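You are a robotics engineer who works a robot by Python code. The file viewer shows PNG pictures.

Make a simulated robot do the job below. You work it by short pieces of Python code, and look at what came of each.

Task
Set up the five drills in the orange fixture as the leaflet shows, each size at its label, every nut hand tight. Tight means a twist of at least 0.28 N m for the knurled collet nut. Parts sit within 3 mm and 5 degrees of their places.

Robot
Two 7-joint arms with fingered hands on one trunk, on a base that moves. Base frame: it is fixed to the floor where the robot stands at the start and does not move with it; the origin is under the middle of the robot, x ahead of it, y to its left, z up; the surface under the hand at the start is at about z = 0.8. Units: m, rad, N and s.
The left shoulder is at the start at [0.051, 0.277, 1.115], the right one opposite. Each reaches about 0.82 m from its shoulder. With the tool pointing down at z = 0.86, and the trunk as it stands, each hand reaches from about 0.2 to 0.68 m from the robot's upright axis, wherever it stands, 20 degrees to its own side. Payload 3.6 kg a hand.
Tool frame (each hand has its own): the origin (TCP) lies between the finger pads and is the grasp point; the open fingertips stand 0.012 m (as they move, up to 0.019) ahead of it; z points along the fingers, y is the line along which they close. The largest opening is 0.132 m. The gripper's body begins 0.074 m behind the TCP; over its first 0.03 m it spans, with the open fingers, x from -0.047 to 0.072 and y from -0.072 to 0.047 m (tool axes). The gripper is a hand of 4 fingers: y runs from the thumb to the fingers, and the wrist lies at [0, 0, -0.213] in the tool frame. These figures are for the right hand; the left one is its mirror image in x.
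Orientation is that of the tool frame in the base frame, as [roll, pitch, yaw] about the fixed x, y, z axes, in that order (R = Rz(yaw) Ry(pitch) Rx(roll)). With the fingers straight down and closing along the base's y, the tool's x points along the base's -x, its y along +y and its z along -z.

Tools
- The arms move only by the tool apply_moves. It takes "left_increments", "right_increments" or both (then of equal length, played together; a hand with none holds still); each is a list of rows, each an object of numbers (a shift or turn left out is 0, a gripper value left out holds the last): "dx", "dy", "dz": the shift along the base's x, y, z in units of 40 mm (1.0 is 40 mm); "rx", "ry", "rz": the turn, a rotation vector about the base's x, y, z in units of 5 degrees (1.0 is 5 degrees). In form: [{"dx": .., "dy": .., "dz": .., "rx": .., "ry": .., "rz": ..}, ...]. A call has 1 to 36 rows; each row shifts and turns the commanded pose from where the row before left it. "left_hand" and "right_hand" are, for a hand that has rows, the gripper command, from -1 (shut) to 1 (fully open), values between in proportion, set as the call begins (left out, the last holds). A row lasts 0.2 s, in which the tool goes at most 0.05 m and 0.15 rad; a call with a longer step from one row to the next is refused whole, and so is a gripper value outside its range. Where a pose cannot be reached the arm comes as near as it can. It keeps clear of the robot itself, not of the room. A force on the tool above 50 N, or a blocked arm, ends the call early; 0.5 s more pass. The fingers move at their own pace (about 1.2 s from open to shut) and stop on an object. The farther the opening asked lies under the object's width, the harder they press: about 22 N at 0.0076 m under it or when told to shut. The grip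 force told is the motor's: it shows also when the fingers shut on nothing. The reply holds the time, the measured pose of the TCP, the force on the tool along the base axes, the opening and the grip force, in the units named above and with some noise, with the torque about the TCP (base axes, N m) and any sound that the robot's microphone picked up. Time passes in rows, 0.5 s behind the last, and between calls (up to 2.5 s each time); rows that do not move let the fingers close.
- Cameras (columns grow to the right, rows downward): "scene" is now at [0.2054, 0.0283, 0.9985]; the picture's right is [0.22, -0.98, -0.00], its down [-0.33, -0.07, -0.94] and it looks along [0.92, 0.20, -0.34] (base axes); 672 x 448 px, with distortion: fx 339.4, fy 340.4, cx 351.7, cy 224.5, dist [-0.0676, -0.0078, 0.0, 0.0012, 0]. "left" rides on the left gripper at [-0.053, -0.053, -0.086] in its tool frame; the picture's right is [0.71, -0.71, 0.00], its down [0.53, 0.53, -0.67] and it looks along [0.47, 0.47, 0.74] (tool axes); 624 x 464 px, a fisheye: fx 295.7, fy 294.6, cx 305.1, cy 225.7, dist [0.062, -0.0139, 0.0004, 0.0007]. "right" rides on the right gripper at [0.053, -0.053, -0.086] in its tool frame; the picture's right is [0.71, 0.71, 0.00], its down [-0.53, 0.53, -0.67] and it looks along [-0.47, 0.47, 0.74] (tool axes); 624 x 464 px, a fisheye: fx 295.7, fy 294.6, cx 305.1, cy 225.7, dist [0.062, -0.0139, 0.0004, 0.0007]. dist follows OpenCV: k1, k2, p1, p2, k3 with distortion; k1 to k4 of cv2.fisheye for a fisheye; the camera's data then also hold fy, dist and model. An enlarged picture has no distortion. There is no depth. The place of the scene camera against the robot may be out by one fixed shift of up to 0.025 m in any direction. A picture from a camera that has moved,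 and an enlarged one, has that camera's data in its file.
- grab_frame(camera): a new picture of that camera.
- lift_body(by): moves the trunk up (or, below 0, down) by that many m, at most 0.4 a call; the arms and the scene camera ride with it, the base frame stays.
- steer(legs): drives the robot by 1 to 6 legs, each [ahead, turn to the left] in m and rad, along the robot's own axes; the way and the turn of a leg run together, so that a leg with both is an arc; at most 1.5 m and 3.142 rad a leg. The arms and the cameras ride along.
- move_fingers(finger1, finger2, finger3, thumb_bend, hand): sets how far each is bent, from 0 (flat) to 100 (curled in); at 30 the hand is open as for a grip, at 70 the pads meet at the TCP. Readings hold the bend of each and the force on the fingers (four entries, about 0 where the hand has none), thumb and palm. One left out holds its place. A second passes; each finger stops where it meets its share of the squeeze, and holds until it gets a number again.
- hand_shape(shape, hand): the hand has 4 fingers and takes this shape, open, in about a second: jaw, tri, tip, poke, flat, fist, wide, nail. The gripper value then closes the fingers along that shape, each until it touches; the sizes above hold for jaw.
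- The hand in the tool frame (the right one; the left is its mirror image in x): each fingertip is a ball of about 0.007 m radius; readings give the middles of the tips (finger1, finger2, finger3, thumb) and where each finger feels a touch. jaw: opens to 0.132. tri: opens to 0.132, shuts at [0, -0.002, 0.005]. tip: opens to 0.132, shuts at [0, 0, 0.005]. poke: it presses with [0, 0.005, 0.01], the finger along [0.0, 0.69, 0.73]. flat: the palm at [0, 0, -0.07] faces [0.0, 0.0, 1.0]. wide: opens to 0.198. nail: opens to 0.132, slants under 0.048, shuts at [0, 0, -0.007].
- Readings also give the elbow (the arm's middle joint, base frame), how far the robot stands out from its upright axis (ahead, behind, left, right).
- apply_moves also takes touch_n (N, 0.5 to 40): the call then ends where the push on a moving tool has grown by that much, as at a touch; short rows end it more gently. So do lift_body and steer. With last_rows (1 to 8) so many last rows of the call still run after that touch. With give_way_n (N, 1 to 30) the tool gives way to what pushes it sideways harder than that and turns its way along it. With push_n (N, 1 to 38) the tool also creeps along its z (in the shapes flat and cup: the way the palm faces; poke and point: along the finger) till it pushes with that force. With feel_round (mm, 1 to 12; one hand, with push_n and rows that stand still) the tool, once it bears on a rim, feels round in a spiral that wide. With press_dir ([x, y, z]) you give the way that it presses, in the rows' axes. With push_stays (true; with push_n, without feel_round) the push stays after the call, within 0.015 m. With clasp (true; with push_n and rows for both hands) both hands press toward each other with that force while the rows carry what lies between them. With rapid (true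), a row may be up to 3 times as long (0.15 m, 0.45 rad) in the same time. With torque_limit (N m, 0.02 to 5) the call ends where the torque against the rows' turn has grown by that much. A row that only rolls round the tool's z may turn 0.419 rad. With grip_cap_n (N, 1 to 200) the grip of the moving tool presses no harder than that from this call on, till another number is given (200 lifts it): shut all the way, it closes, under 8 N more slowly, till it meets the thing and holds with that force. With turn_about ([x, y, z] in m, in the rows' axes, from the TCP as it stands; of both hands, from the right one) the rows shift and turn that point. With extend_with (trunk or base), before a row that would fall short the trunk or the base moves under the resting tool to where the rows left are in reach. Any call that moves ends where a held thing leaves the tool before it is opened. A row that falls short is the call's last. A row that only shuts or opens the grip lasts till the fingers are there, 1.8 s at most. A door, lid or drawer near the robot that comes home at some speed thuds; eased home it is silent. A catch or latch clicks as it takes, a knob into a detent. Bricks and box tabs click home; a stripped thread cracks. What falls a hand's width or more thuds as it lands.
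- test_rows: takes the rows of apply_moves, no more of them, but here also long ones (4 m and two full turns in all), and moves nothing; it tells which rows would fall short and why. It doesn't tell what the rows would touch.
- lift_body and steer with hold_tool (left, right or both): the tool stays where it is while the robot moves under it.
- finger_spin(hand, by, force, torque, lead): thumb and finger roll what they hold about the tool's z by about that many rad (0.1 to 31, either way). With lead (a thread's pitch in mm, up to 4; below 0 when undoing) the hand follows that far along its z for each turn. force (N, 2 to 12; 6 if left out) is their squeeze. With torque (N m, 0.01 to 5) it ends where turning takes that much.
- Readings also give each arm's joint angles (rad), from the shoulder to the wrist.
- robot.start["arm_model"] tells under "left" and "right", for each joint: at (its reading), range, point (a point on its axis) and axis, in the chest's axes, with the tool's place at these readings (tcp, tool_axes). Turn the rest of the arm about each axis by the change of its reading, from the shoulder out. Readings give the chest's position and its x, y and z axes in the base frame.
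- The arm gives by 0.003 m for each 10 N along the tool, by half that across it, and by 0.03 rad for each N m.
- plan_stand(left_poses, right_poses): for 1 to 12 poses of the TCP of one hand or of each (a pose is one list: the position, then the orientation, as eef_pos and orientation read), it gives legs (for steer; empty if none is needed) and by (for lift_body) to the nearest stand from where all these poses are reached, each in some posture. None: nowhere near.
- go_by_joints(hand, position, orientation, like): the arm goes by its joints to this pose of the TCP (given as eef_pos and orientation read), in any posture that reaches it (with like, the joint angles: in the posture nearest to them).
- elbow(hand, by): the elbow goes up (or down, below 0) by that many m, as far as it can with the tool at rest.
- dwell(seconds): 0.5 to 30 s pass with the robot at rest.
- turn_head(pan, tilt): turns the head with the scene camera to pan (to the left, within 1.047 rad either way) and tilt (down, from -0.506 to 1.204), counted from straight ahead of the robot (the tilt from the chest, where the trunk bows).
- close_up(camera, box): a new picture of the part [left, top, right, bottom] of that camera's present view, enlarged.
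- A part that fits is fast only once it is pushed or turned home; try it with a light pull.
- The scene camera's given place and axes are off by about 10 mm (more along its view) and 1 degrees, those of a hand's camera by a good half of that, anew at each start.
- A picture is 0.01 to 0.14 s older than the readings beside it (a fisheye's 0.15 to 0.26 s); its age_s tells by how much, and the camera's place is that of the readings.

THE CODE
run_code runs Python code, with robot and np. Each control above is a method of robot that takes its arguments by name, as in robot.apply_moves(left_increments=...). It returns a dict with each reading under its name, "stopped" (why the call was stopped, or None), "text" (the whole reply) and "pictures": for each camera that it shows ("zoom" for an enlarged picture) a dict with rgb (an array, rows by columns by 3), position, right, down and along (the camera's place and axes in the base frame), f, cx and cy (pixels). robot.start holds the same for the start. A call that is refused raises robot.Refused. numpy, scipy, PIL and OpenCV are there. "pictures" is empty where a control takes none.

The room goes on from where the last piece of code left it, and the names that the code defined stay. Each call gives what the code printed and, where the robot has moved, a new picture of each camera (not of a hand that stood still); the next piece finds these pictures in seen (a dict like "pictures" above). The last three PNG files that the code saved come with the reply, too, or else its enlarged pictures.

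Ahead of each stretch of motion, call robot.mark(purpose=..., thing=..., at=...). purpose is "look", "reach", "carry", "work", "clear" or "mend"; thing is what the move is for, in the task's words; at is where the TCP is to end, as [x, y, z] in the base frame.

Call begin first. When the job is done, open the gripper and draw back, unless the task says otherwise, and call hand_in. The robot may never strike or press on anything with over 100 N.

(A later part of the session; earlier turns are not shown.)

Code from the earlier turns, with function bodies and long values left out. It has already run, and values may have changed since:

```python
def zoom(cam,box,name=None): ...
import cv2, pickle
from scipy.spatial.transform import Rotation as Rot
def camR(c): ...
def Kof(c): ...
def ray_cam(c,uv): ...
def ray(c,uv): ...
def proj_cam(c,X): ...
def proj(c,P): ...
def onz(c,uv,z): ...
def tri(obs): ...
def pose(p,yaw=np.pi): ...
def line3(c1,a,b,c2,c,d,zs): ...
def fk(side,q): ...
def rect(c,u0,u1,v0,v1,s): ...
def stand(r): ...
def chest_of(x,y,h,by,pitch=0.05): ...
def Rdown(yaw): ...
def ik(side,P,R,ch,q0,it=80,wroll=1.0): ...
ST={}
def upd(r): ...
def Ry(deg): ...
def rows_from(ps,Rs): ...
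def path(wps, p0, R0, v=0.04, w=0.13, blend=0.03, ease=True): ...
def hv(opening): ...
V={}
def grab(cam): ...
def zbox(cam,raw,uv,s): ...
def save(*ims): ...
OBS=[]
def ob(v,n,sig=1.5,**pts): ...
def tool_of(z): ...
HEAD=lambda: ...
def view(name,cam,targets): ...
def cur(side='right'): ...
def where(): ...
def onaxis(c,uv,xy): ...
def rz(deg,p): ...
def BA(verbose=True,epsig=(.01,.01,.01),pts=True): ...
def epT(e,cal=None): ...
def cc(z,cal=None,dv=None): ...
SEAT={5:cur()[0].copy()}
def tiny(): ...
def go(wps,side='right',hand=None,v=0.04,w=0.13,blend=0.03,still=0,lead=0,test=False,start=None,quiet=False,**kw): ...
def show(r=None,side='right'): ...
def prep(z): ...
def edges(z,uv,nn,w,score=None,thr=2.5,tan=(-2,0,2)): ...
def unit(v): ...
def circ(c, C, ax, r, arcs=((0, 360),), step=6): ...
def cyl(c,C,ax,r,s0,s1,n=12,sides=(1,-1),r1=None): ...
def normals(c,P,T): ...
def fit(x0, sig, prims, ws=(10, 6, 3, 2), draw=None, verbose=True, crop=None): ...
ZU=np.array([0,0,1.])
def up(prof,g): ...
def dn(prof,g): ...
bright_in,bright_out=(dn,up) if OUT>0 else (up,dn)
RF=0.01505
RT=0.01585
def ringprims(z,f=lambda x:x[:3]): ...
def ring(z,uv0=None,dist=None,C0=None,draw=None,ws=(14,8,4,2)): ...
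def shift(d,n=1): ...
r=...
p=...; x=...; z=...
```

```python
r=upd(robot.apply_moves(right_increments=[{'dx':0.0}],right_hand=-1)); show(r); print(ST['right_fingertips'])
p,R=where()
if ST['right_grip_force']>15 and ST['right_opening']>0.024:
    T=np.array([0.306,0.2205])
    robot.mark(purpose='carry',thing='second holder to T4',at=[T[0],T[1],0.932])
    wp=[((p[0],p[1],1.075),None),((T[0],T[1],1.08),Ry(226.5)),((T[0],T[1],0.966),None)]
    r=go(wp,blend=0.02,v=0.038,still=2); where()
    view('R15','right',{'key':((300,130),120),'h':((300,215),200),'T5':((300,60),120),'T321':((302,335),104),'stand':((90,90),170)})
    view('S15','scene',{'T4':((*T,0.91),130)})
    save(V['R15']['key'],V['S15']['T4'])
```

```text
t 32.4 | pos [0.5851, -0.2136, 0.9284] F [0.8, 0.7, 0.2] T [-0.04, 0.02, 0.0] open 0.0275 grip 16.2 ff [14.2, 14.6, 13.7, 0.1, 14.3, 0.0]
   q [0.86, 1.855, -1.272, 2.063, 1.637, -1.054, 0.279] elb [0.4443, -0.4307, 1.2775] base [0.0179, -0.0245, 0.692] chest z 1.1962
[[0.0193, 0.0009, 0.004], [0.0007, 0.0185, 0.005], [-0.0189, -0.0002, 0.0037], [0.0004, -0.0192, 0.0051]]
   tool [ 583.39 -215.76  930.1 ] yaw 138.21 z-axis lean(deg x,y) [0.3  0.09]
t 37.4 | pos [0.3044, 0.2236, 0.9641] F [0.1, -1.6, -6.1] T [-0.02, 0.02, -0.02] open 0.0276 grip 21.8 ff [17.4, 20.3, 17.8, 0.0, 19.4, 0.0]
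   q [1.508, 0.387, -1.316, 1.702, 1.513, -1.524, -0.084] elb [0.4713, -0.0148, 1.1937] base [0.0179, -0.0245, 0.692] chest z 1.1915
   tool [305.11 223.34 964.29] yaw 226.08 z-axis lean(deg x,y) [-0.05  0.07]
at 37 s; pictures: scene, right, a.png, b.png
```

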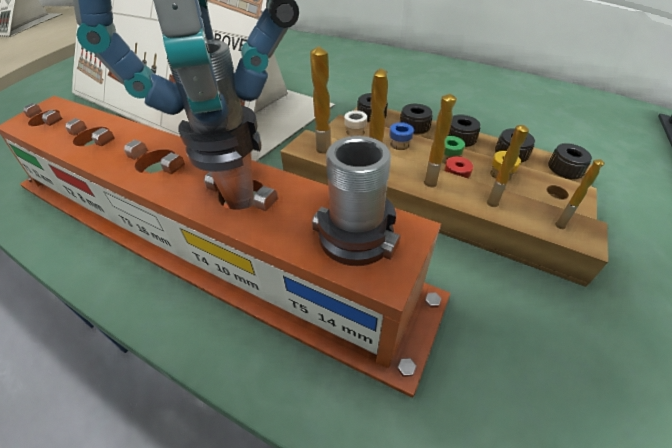

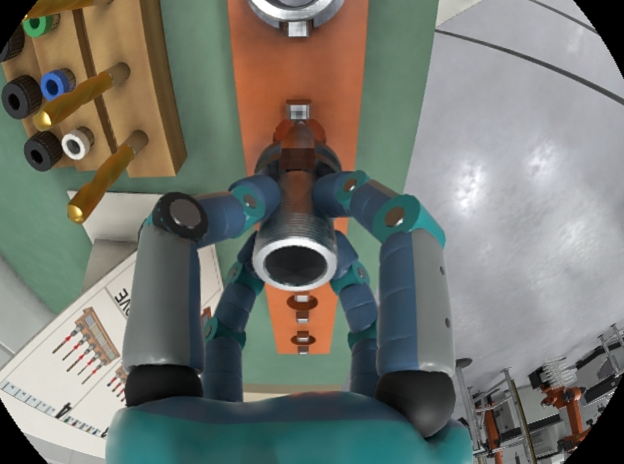

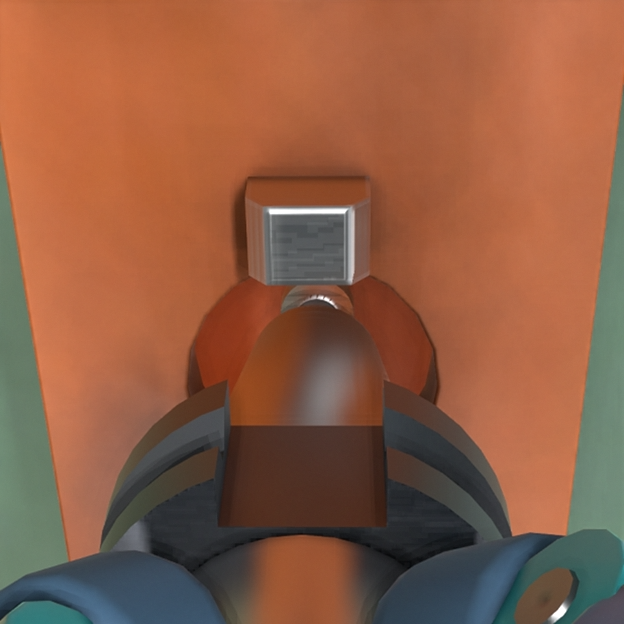

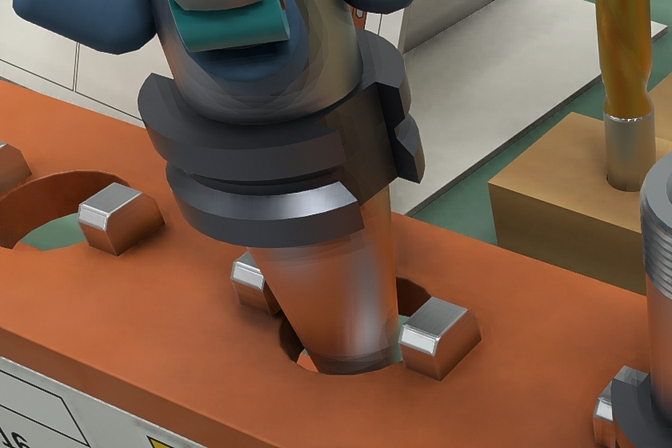

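```python
def ring(z,uv0=None,dist=None,C0=None,draw=None,ws=(8,4,2)):
    c=cc(z)
    if C0 is None: C0=c['position']+ray(c,uv0)[0]*dist
    best=None; dn_=c['down']*np.linalg.norm(C0-c['position'])/z['f']; rt=c['right']*np.linalg.norm(C0-c['position'])/z['f']
    for a in (0,-10,10,-20,20):
        x=fit(C0+a*dn_,[.01]*3,ringprims(z),ws=(12,)+ws,verbose=False); sc=0
        for pr in ringprims(z):
            uv,nn=normals(c,*pr[1](x,c)); e,ok=edges(z,uv,nn,2,pr[2] if len(pr)>2 else None); sc+=(ok&(np.linalg.norm(e-uv,axis=1)<0.9)).sum()
        if best is None or sc>best[0]: best=(sc,x)
    return fit(best[1],[.01]*3,ringprims(z),ws=(2,),draw=draw)
def keyoff(v,kb,si,uv0=(304,455)):
    z=V[v]['h']; top=ring(z,uv0,0.11); p,R=tool_of(z); c=cc(V[v]['key'])
    zf=top[2]-HTOP
    k=onz(c,kb,ZFIX); s=onz(c,si,zf); u=np.array([-0.0272,0.9996,0])
    hole=k.mean(0)+u*KOUT; ax=s.mean(0)+u*SIN
    print('top',top*1000,'rel',(top-p)*1000,'key w',np.linalg.norm(k[0]-k[1])*1000,'slot w',np.linalg.norm(s[0]-s[1])*1000,'slot dir',np.degrees(np.arctan2(*(s[0]-s[1])[1::-1])),'key dir',np.degrees(np.arctan2(*(k[0]-k[1])[1::-1])))
    print('hole',hole*1000,'axis',ax*1000,'need',(hole-ax)*1000); return hole-ax
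# reference: the seated first holder (view R11)
ZFIX=0.8875; z=V['R11']['h1']; top=ring(z,(305,445),0.109); HTOP=top[2]-ZFIX; c=cc(V['R10']['key']); c11=cc(V['R11']['key'])
k=onz(c,[(243,271),(388,272)],ZFIX); print('key w',np.linalg.norm(k[0]-k[1]),k.mean(0),top,HTOP)
KOUT=top[1]-k.mean(0)[1]
c=cc(V['R9']['key']); t9=ring(V['R9']['h1'],(305,445),0.109); s=onz(c,[(236,410),(388,410)],t9[2]-HTOP); SIN=t9[1]-s.mean(0)[1]; print(KOUT,SIN,np.linalg.norm(s[0]-s[1]))
d=keyoff('R15',[(247,177),(371,177)],[(231,426),(384,426)])
tiny()
```

```text
fit: n 71 of 71 med 0.28 inl 0.87
key w 0.014542985395194236 [0.3088 0.1048 0.8875] [0.3088 0.1299 0.9507] 0.06322120947986143
   fit: n 71 of 71 med 0.34 inl 0.8
0.025125718055142923 0.015961397384271034 0.01634997551238355
   fit: n 71 of 71 med 0.26 inl 0.79
top [304.8306 225.2479 983.9198] rel [-0.281   1.9048 19.6286] key w 14.56970318502698 slot w 16.317847960569356 slot dir 1.2128213439570963 key dir 1.1768140946113135
hole [304.839  219.8504 887.5   ] axis [304.5372 225.3617 920.6986] need [  0.3017  -5.5112 -33.1986]
at 37 s; pictures: t.png
```

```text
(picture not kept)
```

```python
z=V['S15']['T4']; c=cc(z)
im=z['rgb'].copy()
def dots(im,c,P,col=(255,0,255)):
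    for u in proj(c,P): cv2.circle(im,(int(u[0]*16),int(u[1]*16)),18,col,-1,cv2.LINE_AA,4)
dots(im,c,circ(c,np.array([0.3048,0.21985,0.8875]),ZU,0.016)[0],(0,255,0))
A=np.array([0.3045,0.2253,0.9207])
dots(im,c,circ(c,A,ZU,0.023)[0]); dots(im,c,circ(c,A+[0,0,0.02],ZU,0.023)[0]); dots(im,c,cyl(c,A,ZU,0.0159,-0.002,-0.045,r1=0.0096)[0])
save(im,V['R15']['h'])
print(ST['right_fingertips'])
```

```text
[[0.018, 0.0002, 0.0042], [0.0007, 0.0185, 0.005], [-0.0189, -0.0002, 0.0037], [0.0006, -0.0179, 0.0041]]
at 37 s; pictures: a.png, b.png
```

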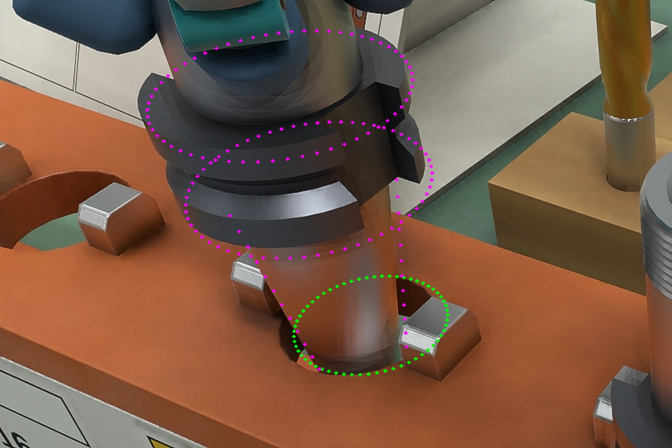

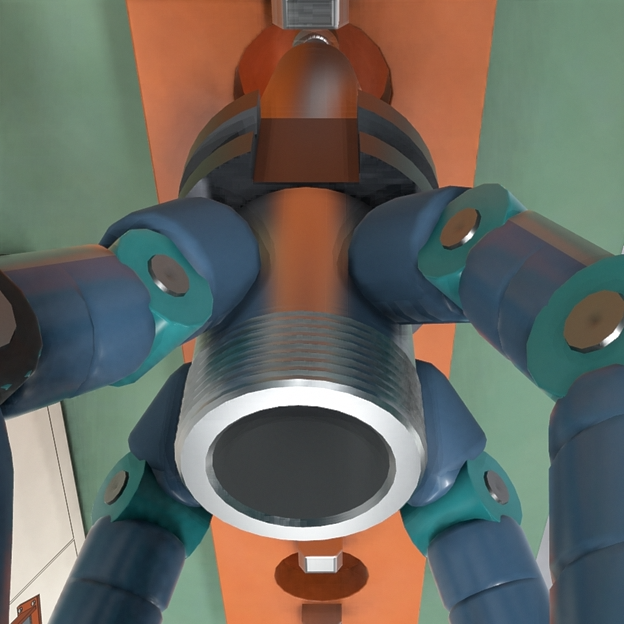

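```python
def seat(d,zend=0.926,yaw=226.4):
    p,R=cur(); t=p+[d[0],d[1],0]
    r=go([((t[0],t[1],0.953),Ry(yaw)),((t[0],t[1],zend),None)],v=0.005,blend=0.003,touch_n=8,still=1); where(); return r
r=seat([0.0004,-0.0047])
view('R16','right',{'key':((300,140),120),'h':((300,215),200)})
view('S16','scene',{'T4':((0.305,0.22,0.9),120)})
save(V['R16']['key'],V['S16']['T4'])
```

```text
t 39.7 | pos [0.3075, 0.2184, 0.9378] F [0.0, 1.9, -2.8] T [0.04, 0.03, 0.01] open 0.0275 grip 21.6 ff [18.3, 22.2, 19.2, 0.0, 21.3, 0.0]
   q [1.461, 0.386, -1.351, 1.709, 1.464, -1.492, -0.093] elb [0.4729, -0.0183, 1.1791] base [0.0179, -0.0245, 0.692] chest z 1.1915
   >> ["stopped in row 9 (right hand): the force on the tool changed by as much as was asked; the commanded pose now lies on the row's line, as far along as the tool got"]
   tool [306.14 217.5  937.29] yaw 226.72 z-axis lean(deg x,y) [-0.21 -0.02]
at 40 s; pictures: scene, right, a.png, b.png
```

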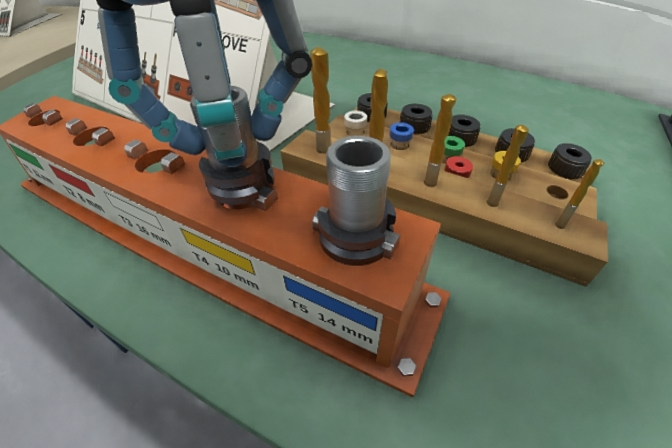

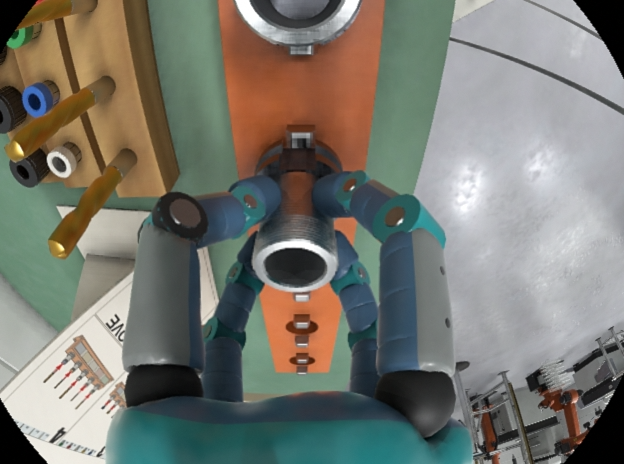

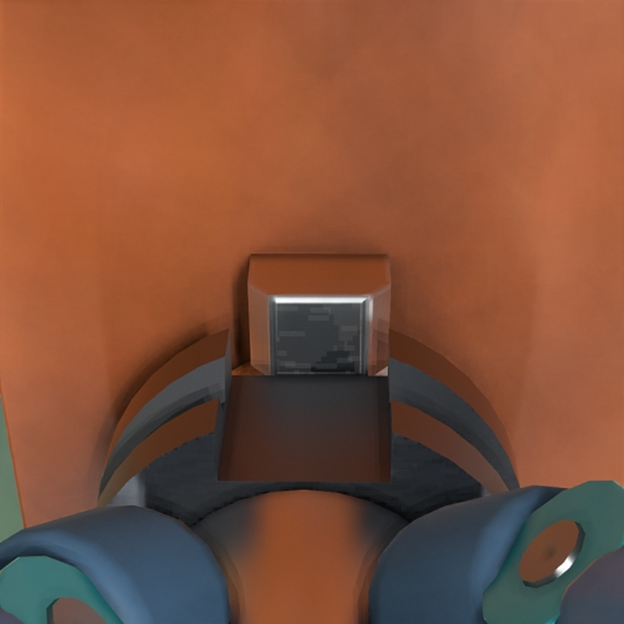

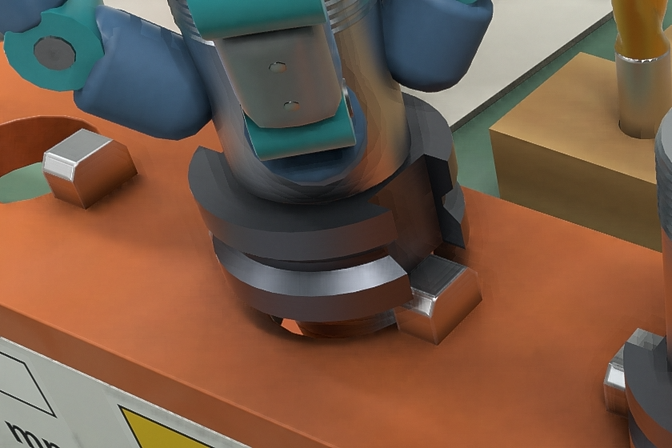

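```python
robot.mark(purpose='work',thing='second holder home in T4',at=[0.305,0.218,0.931])
r=upd(robot.apply_moves(right_increments=shift([-0.0011,0.0006,-0.001])+shift([0,0,-0.010],4)+[{'dx':0.0}],touch_n=11,give_way_n=3)); show(r); where()
view('R17','right',{'key':((300,140),120),'h':((300,215),200),'T5':((300,30),120)})
save(V['R17']['key'])
```

```text
t 41.1 | pos [0.3059, 0.2199, 0.9376] F [0.2, 1.2, -0.6] T [-0.05, 0.0, 0.0] open 0.0277 grip 21.6 ff [20.9, 21.6, 20.4, 0.1, 22.5, 0.0]
   q [1.461, 0.382, -1.351, 1.709, 1.459, -1.492, -0.087] elb [0.4728, -0.0187, 1.1765] base [0.0179, -0.0245, 0.692] chest z 1.1914
   >> ["stopped in row 5 (right hand): the force on the tool changed by as much as was asked; the commanded pose now lies on the row's line, as far along as the tool got"]
   tool [305.4  218.28 938.13] yaw 226.7 z-axis lean(deg x,y) [-0.05  0.17]
at 41 s; pictures: scene, a.png
```

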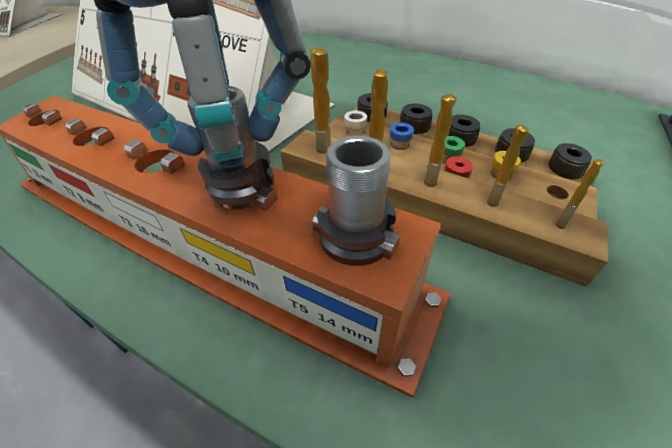

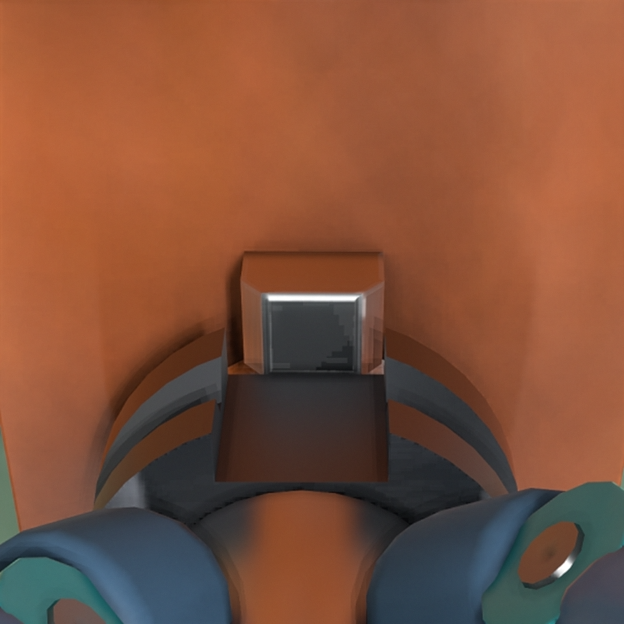

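```python
rows=[dict(dz=0.002/0.04),dict(dx=-0.0007/0.04,rz=-0.5/5),{'dx':0.0}]+shift([0,0,-0.014],5)+[{'dx':0.0}]
r=upd(robot.apply_moves(right_increments=rows,touch_n=11)); show(r); where()
view('R18','right',{'key':((300,140),120),'h':((300,215),200),'T5':((300,30),120)})
view('S18','scene',{'T4':((0.305,0.22,0.9),120)})
save(V['R18']['key'],V['S18']['T4'])
```

```text
t 43.1 | pos [0.3053, 0.2182, 0.9275] F [1.3, -2.4, 3.8] T [0.02, -0.01, -0.03] open 0.0277 grip 22.2 ff [21.1, 21.0, 20.4, 0.1, 23.3, 0.1]
   q [1.443, 0.374, -1.363, 1.698, 1.44, -1.48, -0.084] elb [0.4745, -0.0165, 1.1724] base [0.0179, -0.0245, 0.692] chest z 1.1923
   tool [305.57 218.24 927.78] yaw 226.16 z-axis lean(deg x,y) [-0.01  0.13]
at 43 s; pictures: scene, right, a.png, b.png
```

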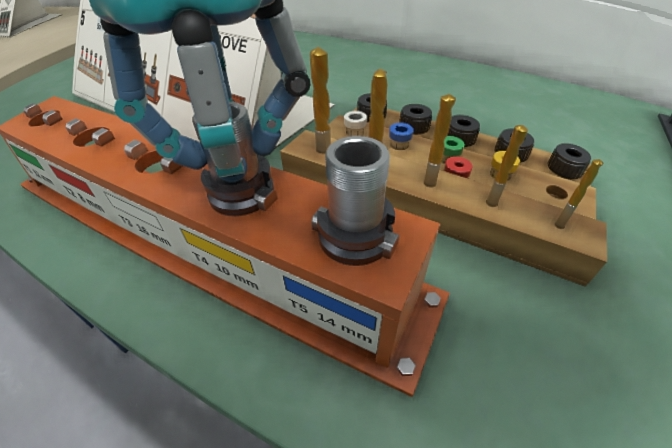

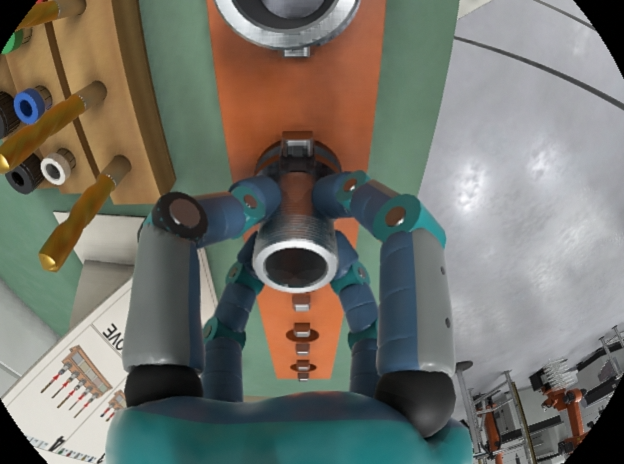

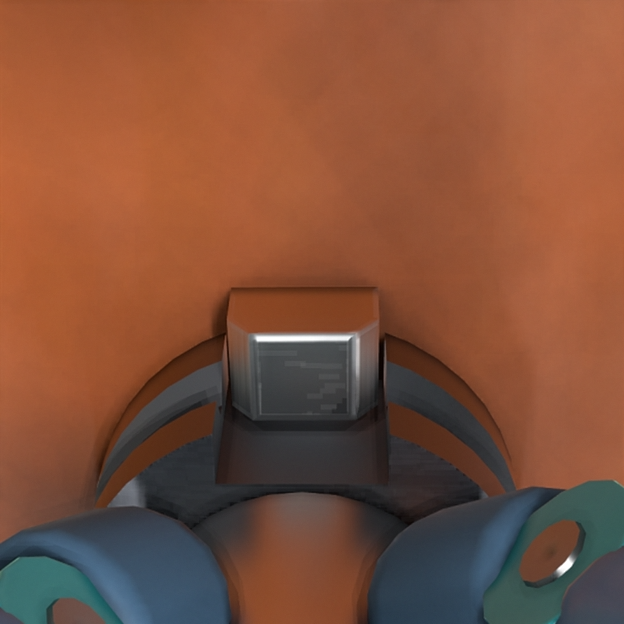

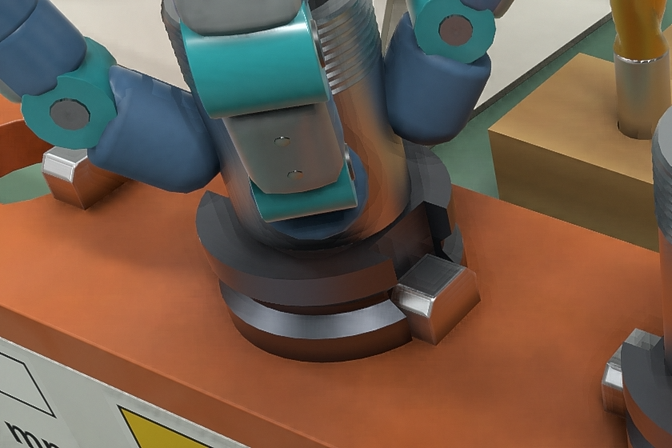

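```python
def meas():
    p1,R1=tool_of(grab('right')); p2=np.array(ST['right_eef_pos'])+[0,0,0.001]; R2=Rot.from_euler('xyz',ST['right_orientation']).as_matrix()
    return (p1+p2)/2,Rot.from_matrix([R1,R2]).mean().as_matrix()
CMD=[np.array([0.3052,0.2182,0.9265]),Ry(226.2)]
def filt(g=0.3):
    p,R=meas(); CMD[0]=CMD[0]+g*(p-CMD[0]); CMD[1]=Rot.from_rotvec(g*Rot.from_matrix(R@CMD[1].T).as_rotvec()).as_matrix()@CMD[1]
def play(rows,hand=None,g=0.3,quiet=False,**kw):
    a={'right_increments':rows}
    if hand is not None: a['right_hand']=float(hand)
    r=upd(robot.apply_moves(**a,**kw))
    for row in rows:
        CMD[0]=CMD[0]+0.04*np.array([row.get(k,0) for k in('dx','dy','dz')]); CMD[1]=Rot.from_rotvec(np.radians(5)*np.array([row.get(k,0) for k in('rx','ry','rz')])).as_matrix()@CMD[1]
    p,R=meas()
    if r['stopped'] or 'push_n' in kw: CMD[0][2]=p[2]
    if np.linalg.norm(p-CMD[0])>0.006 or Rot.from_matrix(R@CMD[1].T).magnitude()>0.03: print('   (re-based; was off by',np.round((p-CMD[0])*1000,1),')'); CMD[0],CMD[1]=p,R
    elif g: filt(g)
    if not quiet: show(r); print('   cmd',np.round(CMD[0]*1000,2),'yaw',round(np.degrees(Rot.from_matrix(CMD[1]).as_euler('xyz')[2])%360,2),'lean',np.round(np.degrees(CMD[1][:2,2]),2),'| meas',np.round(p*1000,1),np.round(np.degrees(R[:2,2]),2))
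    return r
STILL={'dx':0.0}
def go(wps,hand=None,v=0.04,w=0.13,blend=0.02,still=2,lead=0,test=False,**kw):
    ps,Rs=path(wps,CMD[0],CMD[1],v,w,blend); rows=[STILL]*lead+rows_from(ps,Rs)+[STILL]*still
    if test:
        t=robot.test_rows(right_increments=rows); print(len(rows),'rows:',t['text'].split('\n')[0]); return t
    return play(rows,hand,**kw)
HH={3:(0.652,-0.2115),4:(0.7195,-0.208),5:(0.787,-0.204)}
p=CMD[0].copy(); h=HH[3]
robot.mark(purpose='clear',thing='second holder',at=[p[0],p[1],0.98])
r=go([((p[0],p[1],0.975),None)],hand=hv(0.056),lead=2,v=0.03,blend=0.008,still=0)
robot.mark(purpose='reach',thing='third holder',at=[h[0],h[1],0.932])
r=go([((p[0]+0.025,p[1]-0.03,1.0),None),((h[0],h[1],1.0),Ry(138.2)),((h[0],h[1],0.932),None)])
view('R19','right',{'h':((300,215),200),'rack':((300,50),140),'stand':((530,70),150)})
z=V['R19']['h']; x=ring(z,(304,450),0.11,draw='a'); p,R=tool_of(z); print('rel',(x-p)*1000)
```

```text
t 46.6 | pos [0.3054, 0.2188, 0.9728] F [-0.4, -0.4, 0.4] T [0.01, -0.01, 0.05] open 0.0572 grip 0.1 ff [0.0, 0.1, 0.1, 0.0, 0.0, 0.0]
   q [1.508, 0.398, -1.293, 1.726, 1.518, -1.546, -0.072] elb [0.477, -0.0147, 1.1941] base [0.0179, -0.0245, 0.692] chest z 1.1921
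   cmd [305.05 218.22 974.57] yaw 226.18 lean [-0.    0.02] | meas [304.7 218.3 973.6] [-0.01  0.08]
t 50.4 | pos [0.6525, -0.2131, 0.9291] F [-0.9, 0.6, 0.5] T [-0.02, 0.01, 0.01] open 0.0572 grip 0.1 ff [0.1, 0.1, 0.1, 0.0, 0.0, 0.1]
   q [0.927, 1.737, -1.271, 1.773, 1.712, -1.15, 0.098] elb [0.4673, -0.4093, 1.2573] base [0.0179, -0.0245, 0.692] chest z 1.1923
   cmd [ 652.08 -212.11  931.49] yaw 138.18 lean [ 0.12 -0.03] | meas [ 652.3 -213.5  930.3] [ 0.42 -0.12]
   fit: n 71 of 71 med 0.22 inl 0.77
rel [ 0.9414  3.5106 18.1076]
at 50 s; pictures: scene, right, a.png
```

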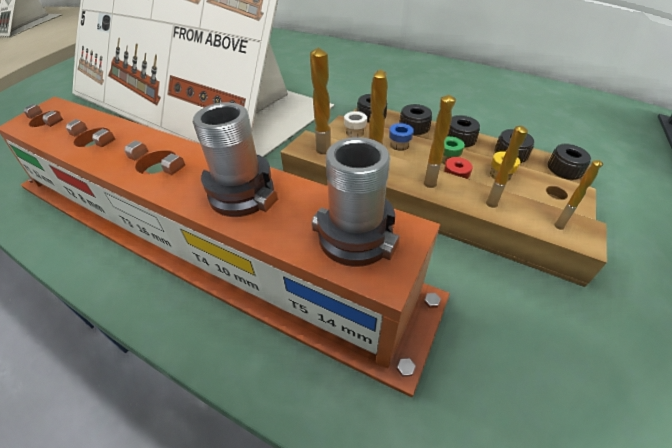

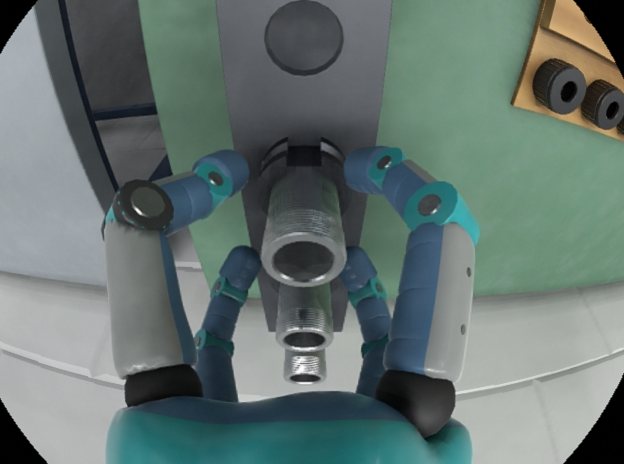

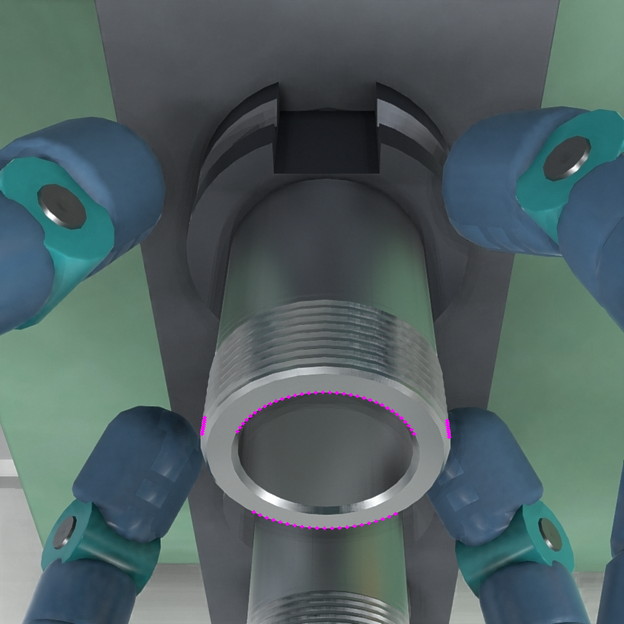

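```python
def close_on(d,cap=None):
    kw={} if cap is None else {'grip_cap_n':cap}
    if np.linalg.norm(d)>0.0006: play(shift(d),hand=-1,quiet=True,g=0,**kw)
    r=play([STILL],hand=-1,**kw); print('   tips',ST['right_fingertips']); return r
close_on([0.0005,0.003,0])
if ST['right_grip_force']>12 and ST['right_opening']>0.024:
    p=CMD[0].copy(); T=np.array([0.3024,0.3085])
    robot.mark(purpose='carry',thing='third holder to T3',at=[T[0],T[1],0.93])
    r=go([((p[0],p[1],1.075),None),((T[0],T[1],1.08),Ry(226.2)),((T[0],T[1],0.962),None)],v=0.038)
    view('R20','right',{'key':((300,130),120),'h':((300,215),200),'T4':((300,30),120),'T21':((302,335),104),'stand':((90,70),170)})
    view('S20','scene',{'T3':((*T,0.91),120)})
    save(V['R20']['key'],V['S20']['T3'])
```

```text
t 52.1 | pos [0.6537, -0.2094, 0.9302] F [0.8, -0.5, 0.2] T [0.01, 0.01, -0.02] open 0.0246 grip 15.8 ff [11.9, 12.6, 13.5, 0.0, 13.3, 0.0]
   q [0.93, 1.73, -1.267, 1.775, 1.707, -1.155, 0.106] elb [0.4727, -0.4097, 1.2545] base [0.0179, -0.0245, 0.692] chest z 1.1923
   cmd [ 652.62 -209.32  931.27] yaw 138.18 lean [ 0.23 -0.04] | meas [ 652.7 -209.8  930.7] [ 0.48 -0.06]
   tips [[0.0191, 0.0006, 0.0047], [-0.0001, 0.0184, 0.0049], [-0.019, 0.0, 0.0047], [0.0003, -0.0185, 0.0047]]
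t 58.0 | pos [0.303, 0.3093, 0.9612] F [-0.2, -0.3, -6.4] T [0.02, -0.02, 0.0] open 0.0249 grip 22.3 ff [19.3, 20.2, 20.4, 0.0, 20.5, 0.0]
   q [1.581, 0.143, -1.314, 1.227, 1.534, -1.51, -0.3] elb [0.417, 0.0415, 1.1929] base [0.0179, -0.0245, 0.692] chest z 1.1902
   cmd [302.48 308.63 962.04] yaw 226.14 lean [-0.06  0.06] | meas [302.7 308.9 962.1] [-0.2   0.18]
at 58 s; pictures: scene, right, a.png, b.png
```

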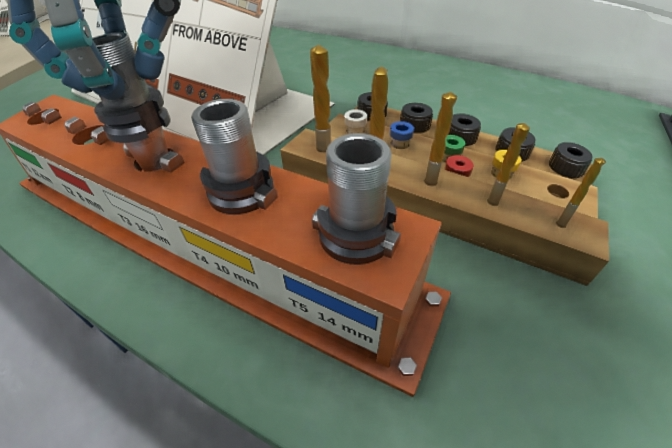

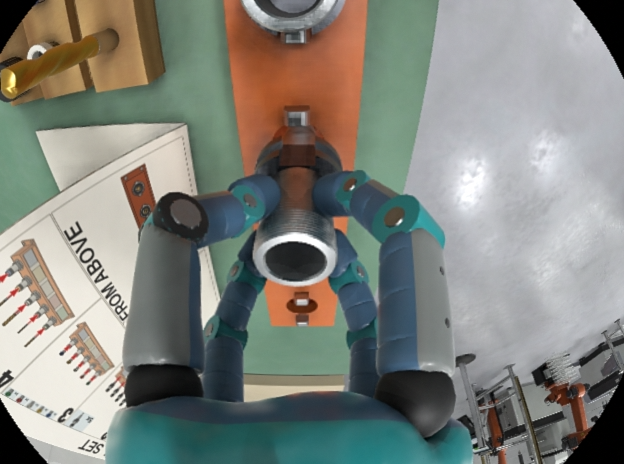

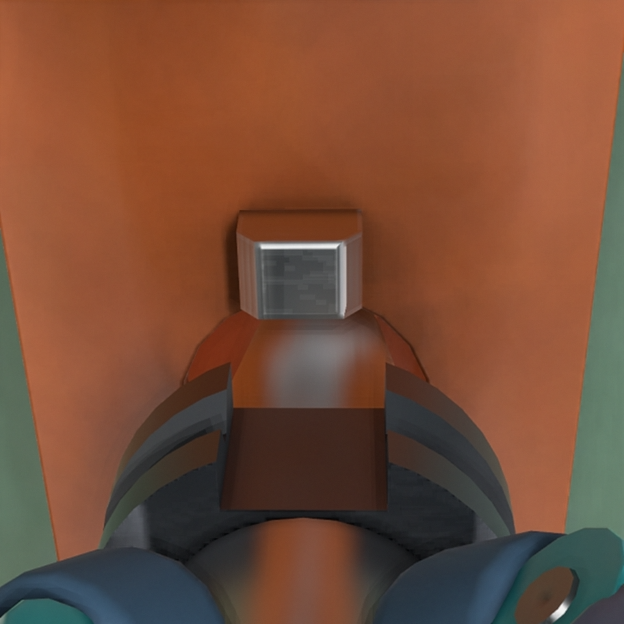

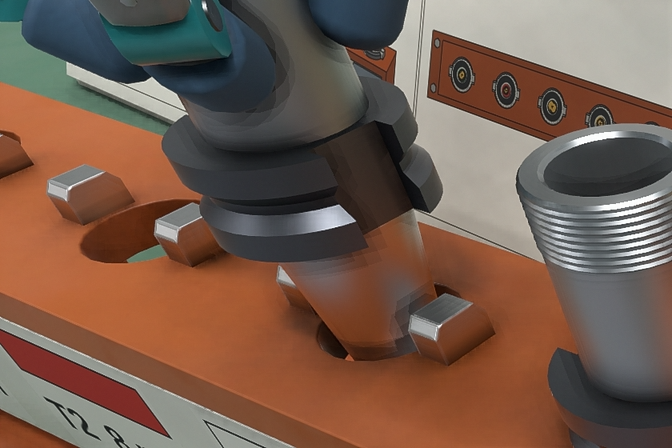

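```python
d=keyoff('R20',[(238,210),(362,210)],[(233,408),(385,408)],uv0=(303,447))
def seat(d,dyaw=0,depth=0.0):
    p=CMD[0].copy(); R=Rot.from_euler('z',dyaw,degrees=True).as_matrix()@CMD[1]; t=p+[d[0],d[1],0]; zend=p[2]+d[2]-0.005
    return go([((t[0],t[1],p[2]-0.012),R),((t[0],t[1],zend),None)],v=0.005,blend=0.003,touch_n=11,still=1)
if np.abs(d[:2]).max()<0.004:
    robot.mark(purpose='work',thing='third holder home in T3',at=list(CMD[0]+d))
    r=seat(d)
    view('R21','right',{'key':((300,140),120),'h':((300,215),200)})
    view('S21','scene',{'T3':((0.302,0.31,0.9),100)})
    save(V['R21']['key'],V['S21']['T3'])
```

```text
fit: n 71 of 71 med 0.61 inl 0.73
top [302.4047 311.6107 978.5034] rel [ 0.047   3.0481 16.4067] key w 14.60281534715178 slot w 16.440984474654456 slot dir 1.05994736513496 key dir 1.048752872625303
hole [302.8933 308.1908 887.5   ] axis [301.5679 310.1785 915.2822] need [  1.3254  -1.9877 -27.7822]
t 60.0 | pos [0.3024, 0.31, 0.9388] F [-0.1, 1.9, -5.8] T [0.06, -0.02, 0.02] open 0.025 grip 22.0 ff [20.7, 20.8, 21.9, 0.0, 20.1, 0.1]
   q [1.541, 0.133, -1.335, 1.222, 1.499, -1.482, -0.304] elb [0.4146, 0.0434, 1.1791] base [0.0179, -0.0245, 0.692] chest z 1.1902
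   >> ["stopped in row 8 (right hand): the force on the tool changed by as much as was asked; the commanded pose now lies on the row's line, as far along as the tool got"]
   cmd [303.47 307.27 939.59] yaw 226.11 lean [-0.09  0.12] | meas [302.7 308.7 939.6] [-0.15  0.26]
at 60 s; pictures: scene, right, a.png, b.png
```

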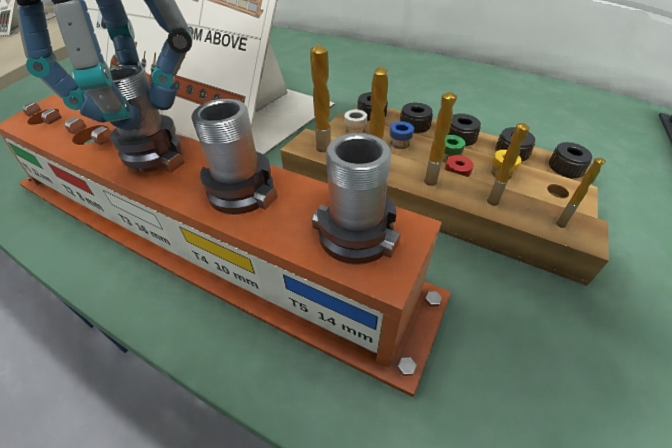

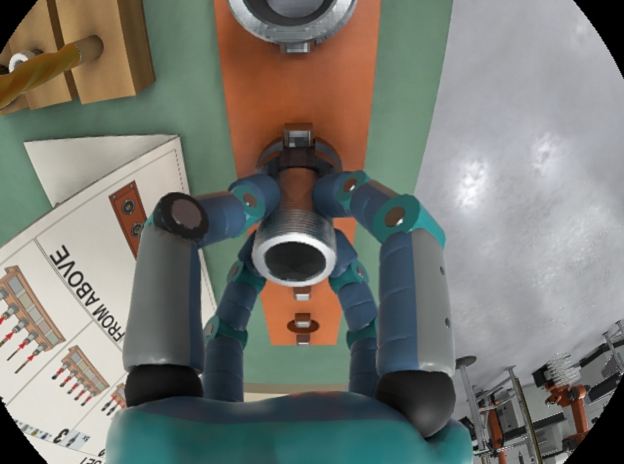

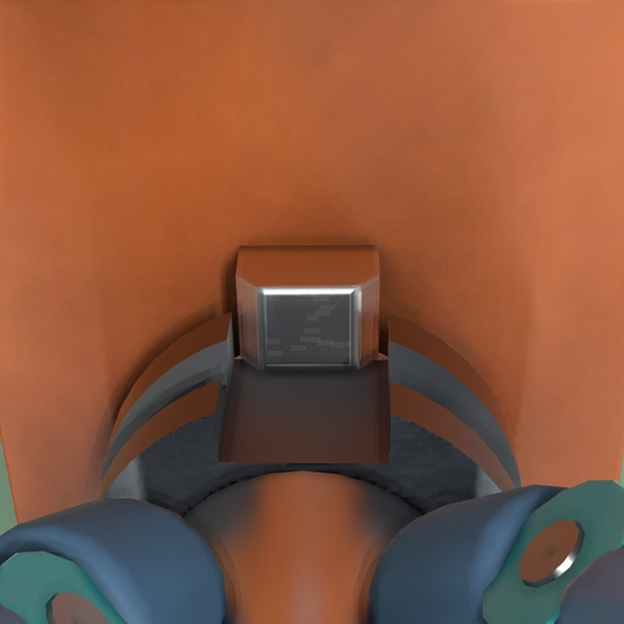

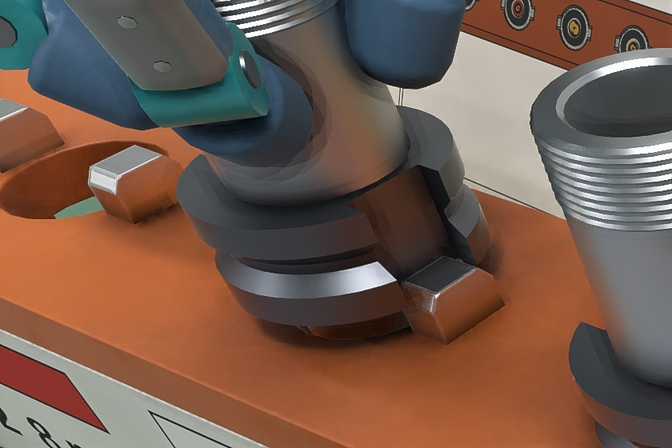

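```python
r=play(shift([0,0.0012,0.0005])+shift([0,0,-0.015],6)+[STILL],touch_n=11)
view('R22','right',{'key':((300,140),120),'h':((300,215),200),'T4':((300,30),120)})
view('S22','scene',{'T3':((0.302,0.31,0.9),100)})
save(V['R22']['key'],V['S22']['T3'])
```

```text
t 62.2 | pos [0.3031, 0.3101, 0.9304] F [0.6, 0.3, -1.5] T [0.04, -0.04, 0.0] open 0.0249 grip 22.2 ff [20.5, 20.9, 21.6, 0.0, 20.6, 0.1]
   q [1.529, 0.122, -1.344, 1.213, 1.484, -1.471, -0.304] elb [0.4142, 0.0419, 1.1737] base [0.0179, -0.0245, 0.692] chest z 1.1902
   >> ["stopped in row 8 (right hand): the force on the tool changed by as much as was asked; the commanded pose now lies on the row's line, as far along as the tool got"]
   cmd [303.41 308.91 931.22] yaw 226.07 lean [-0.03  0.22] | meas [303.3 309.9 931.2] [0.1  0.46]
at 62 s; pictures: scene, right, a.png, b.png
```

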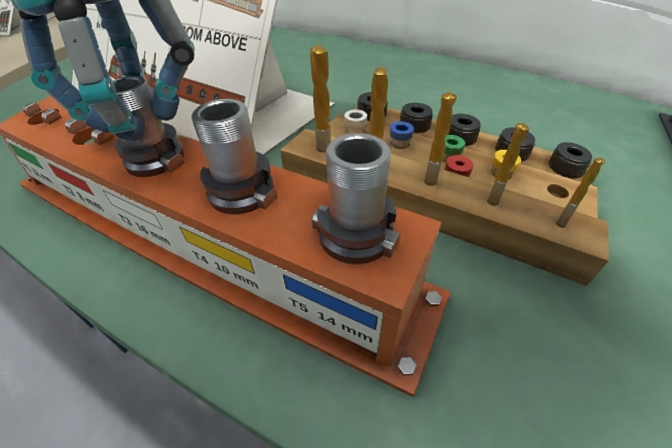

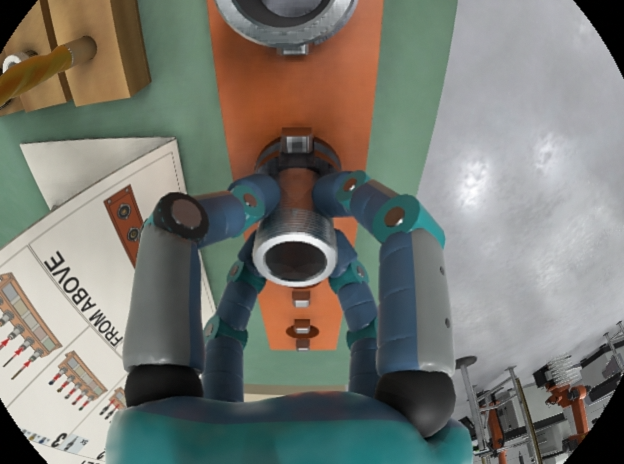

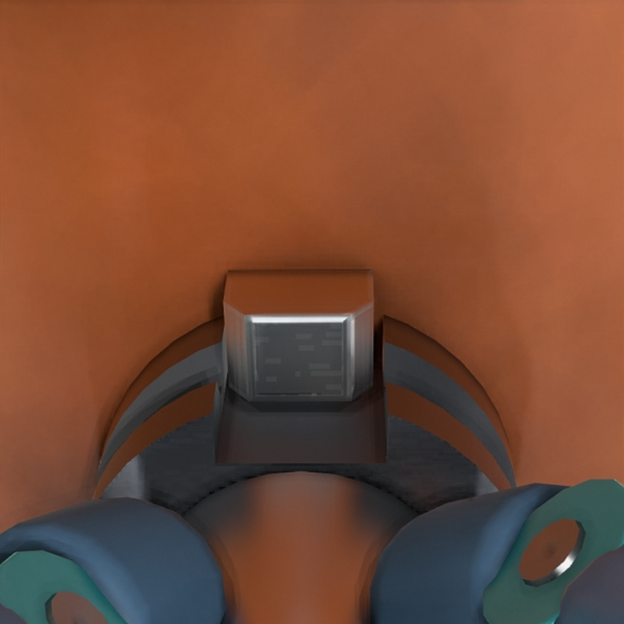

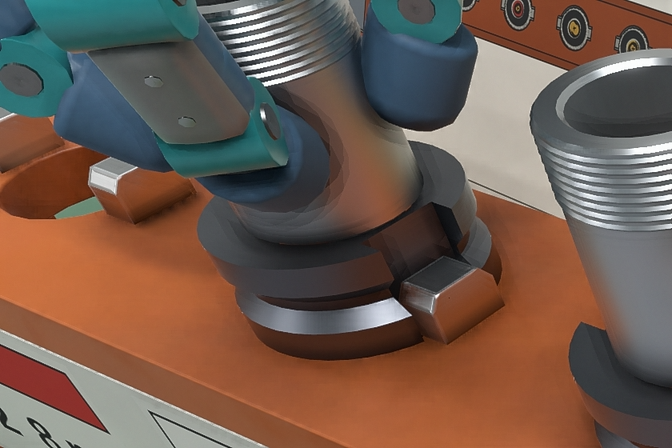

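```python
SEAT[3]=CMD[0].copy()
view('L22','left',{'base':((480,90),270)})
save(V['L22']['base'],V['R8']['raw']['rgb'][:260,380:].repeat(2,0).repeat(2,1))
c=cc(V['R8']['raw']); print('table edge',onz(c,[(430,5),(420,80),(402,200)],0.80))
```

```text
table edge [[0.1992 0.0101 0.8   ]
 [0.1966 0.0958 0.8   ]
 [0.1837 0.2693 0.8   ]]
at 62 s; pictures: a.png, b.png
```

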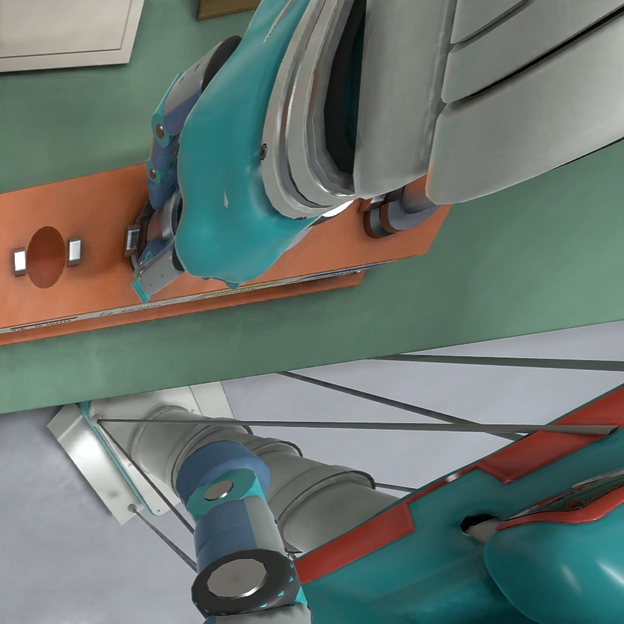

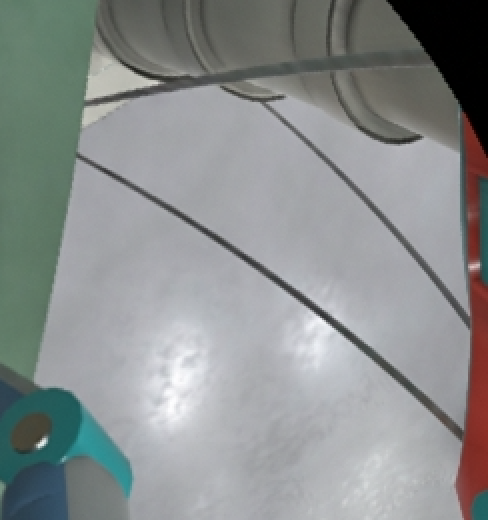

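```python
p=CMD[0].copy(); h=np.array(HH[5])+[0.0015,0.002]
robot.mark(purpose='clear',thing='third holder',at=[p[0],p[1],0.98])
r=go([((p[0],p[1],0.975),None)],hand=hv(0.056),lead=2,v=0.03,blend=0.008,still=0,quiet=True)
robot.mark(purpose='reach',thing='farthest holder',at=[h[0],h[1],0.932])
r=go([((p[0]+0.025,p[1]-0.025,1.0),None),((h[0],h[1],1.0),Ry(138.2)),((h[0],h[1],0.933),None)])
view('R23','right',{'h':((300,215),200),'h4':((300,40),140)})
z=V['R23']['h']; x=ring(z,(304,450),0.11,draw='a'); p,R=tool_of(z); REL=x-p; print('rel',REL*1000)
```

```text
t 69.5 | pos [0.7908, -0.2027, 0.9321] F [-0.2, -0.6, 0.9] T [0.01, -0.01, 0.0] open 0.0563 grip 0.0 ff [0.1, 0.0, 0.1, 0.0, 0.0, 0.0]
   q [1.026, 1.323, -1.175, 0.934, 1.7, -1.37, -0.339] elb [0.5237, -0.3133, 1.1992] base [0.0179, -0.0245, 0.692] chest z 1.198
   cmd [ 789.19 -202.28  932.94] yaw 138.22 lean [0.11 0.05] | meas [ 790.8 -202.9  932.8] [0.36 0.18]
   fit: n 63 of 71 med 0.13 inl 0.97
rel [-1.1458  1.1818 16.6635]
at 70 s; pictures: scene, right, a.png
```

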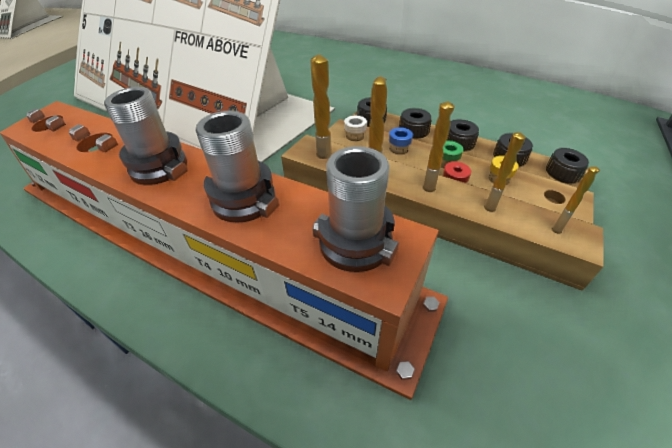

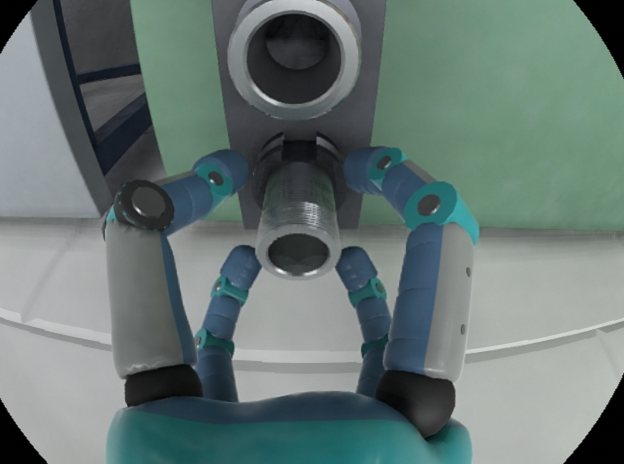

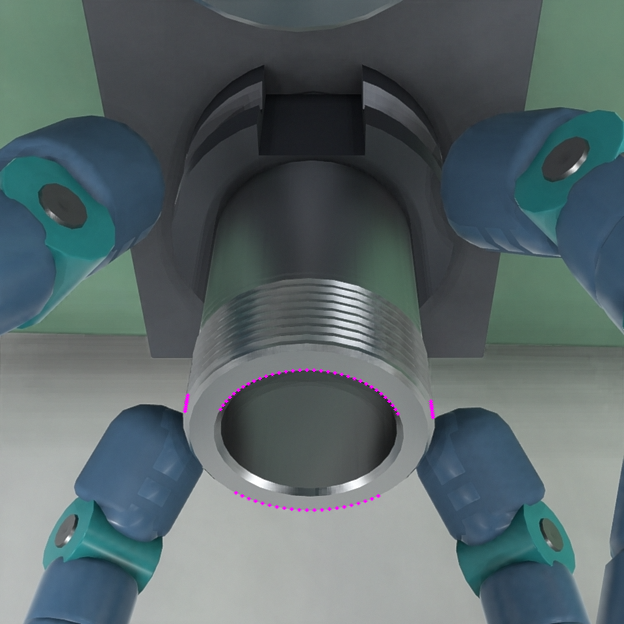

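```python
close_on([-0.0015,0.0007,-0.0005])
assert ST['right_grip_force']>12 and ST['right_opening']>0.022
p=CMD[0].copy()
robot.mark(purpose='carry',thing='farthest holder to T1',at=[0.2975,0.49,0.931])
r=go([((p[0],p[1],1.085),None),((0.418,0.14,1.10),Ry(213.8))],v=0.04,still=0)
assert r['stopped'] is None
r=upd(robot.steer(legs=[[-0.15,0.0],[0.0,np.radians(39)]])); show(r)
```

```text
t 72.2 | pos [0.7887, -0.2013, 0.9315] F [0.0, 0.2, -2.2] T [-0.02, -0.01, 0.01] open 0.0282 grip 21.0 ff [15.1, 13.8, 15.1, 0.0, 13.0, 0.1]
   q [1.023, 1.326, -1.175, 0.949, 1.698, -1.368, -0.326] elb [0.5256, -0.3176, 1.1983] base [0.0179, -0.0245, 0.692] chest z 1.1979
   cmd [ 787.98 -201.65  932.3 ] yaw 138.24 lean [0.18 0.07] | meas [ 788.7 -201.8  932. ] [0.34 0.11]
   tips [[0.0194, 0.0004, 0.0051], [-0.0003, 0.0187, 0.0048], [-0.0185, -0.0002, 0.0051], [0.0, -0.0201, 0.0038]]
t 76.9 | pos [0.4176, 0.1407, 1.0967] F [0.2, 0.1, -6.6] T [-0.02, 0.0, 0.02] open 0.0282 grip 21.6 ff [19.5, 18.5, 19.4, 0.0, 18.0, 0.0]
   q [1.571, 0.82, -1.114, 1.852, 1.752, -1.714, -0.089] elb [0.5255, -0.125, 1.2691] base [0.0179, -0.0245, 0.692] chest z 1.1981
   cmd [ 417.97  140.07 1099.21] yaw 213.76 lean [ 0.01 -0.03] | meas [ 417.9  140.2 1097.4] [ 0.04 -0.1 ]
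t 80.8 | pos [0.1378, 0.2562, 1.0974] F [-1.0, 0.4, -5.5] T [0.04, 0.02, -0.01] open 0.0282 grip 21.6 ff [19.1, 18.8, 19.3, 0.1, 18.3, 0.0]
   q [1.573, 0.815, -1.112, 1.848, 1.754, -1.716, -0.086] elb [0.3907, 0.1255, 1.2658] base [-0.0589, -0.1265, 1.38] chest z 1.1976
at 81 s; pictures: scene, right, left
```

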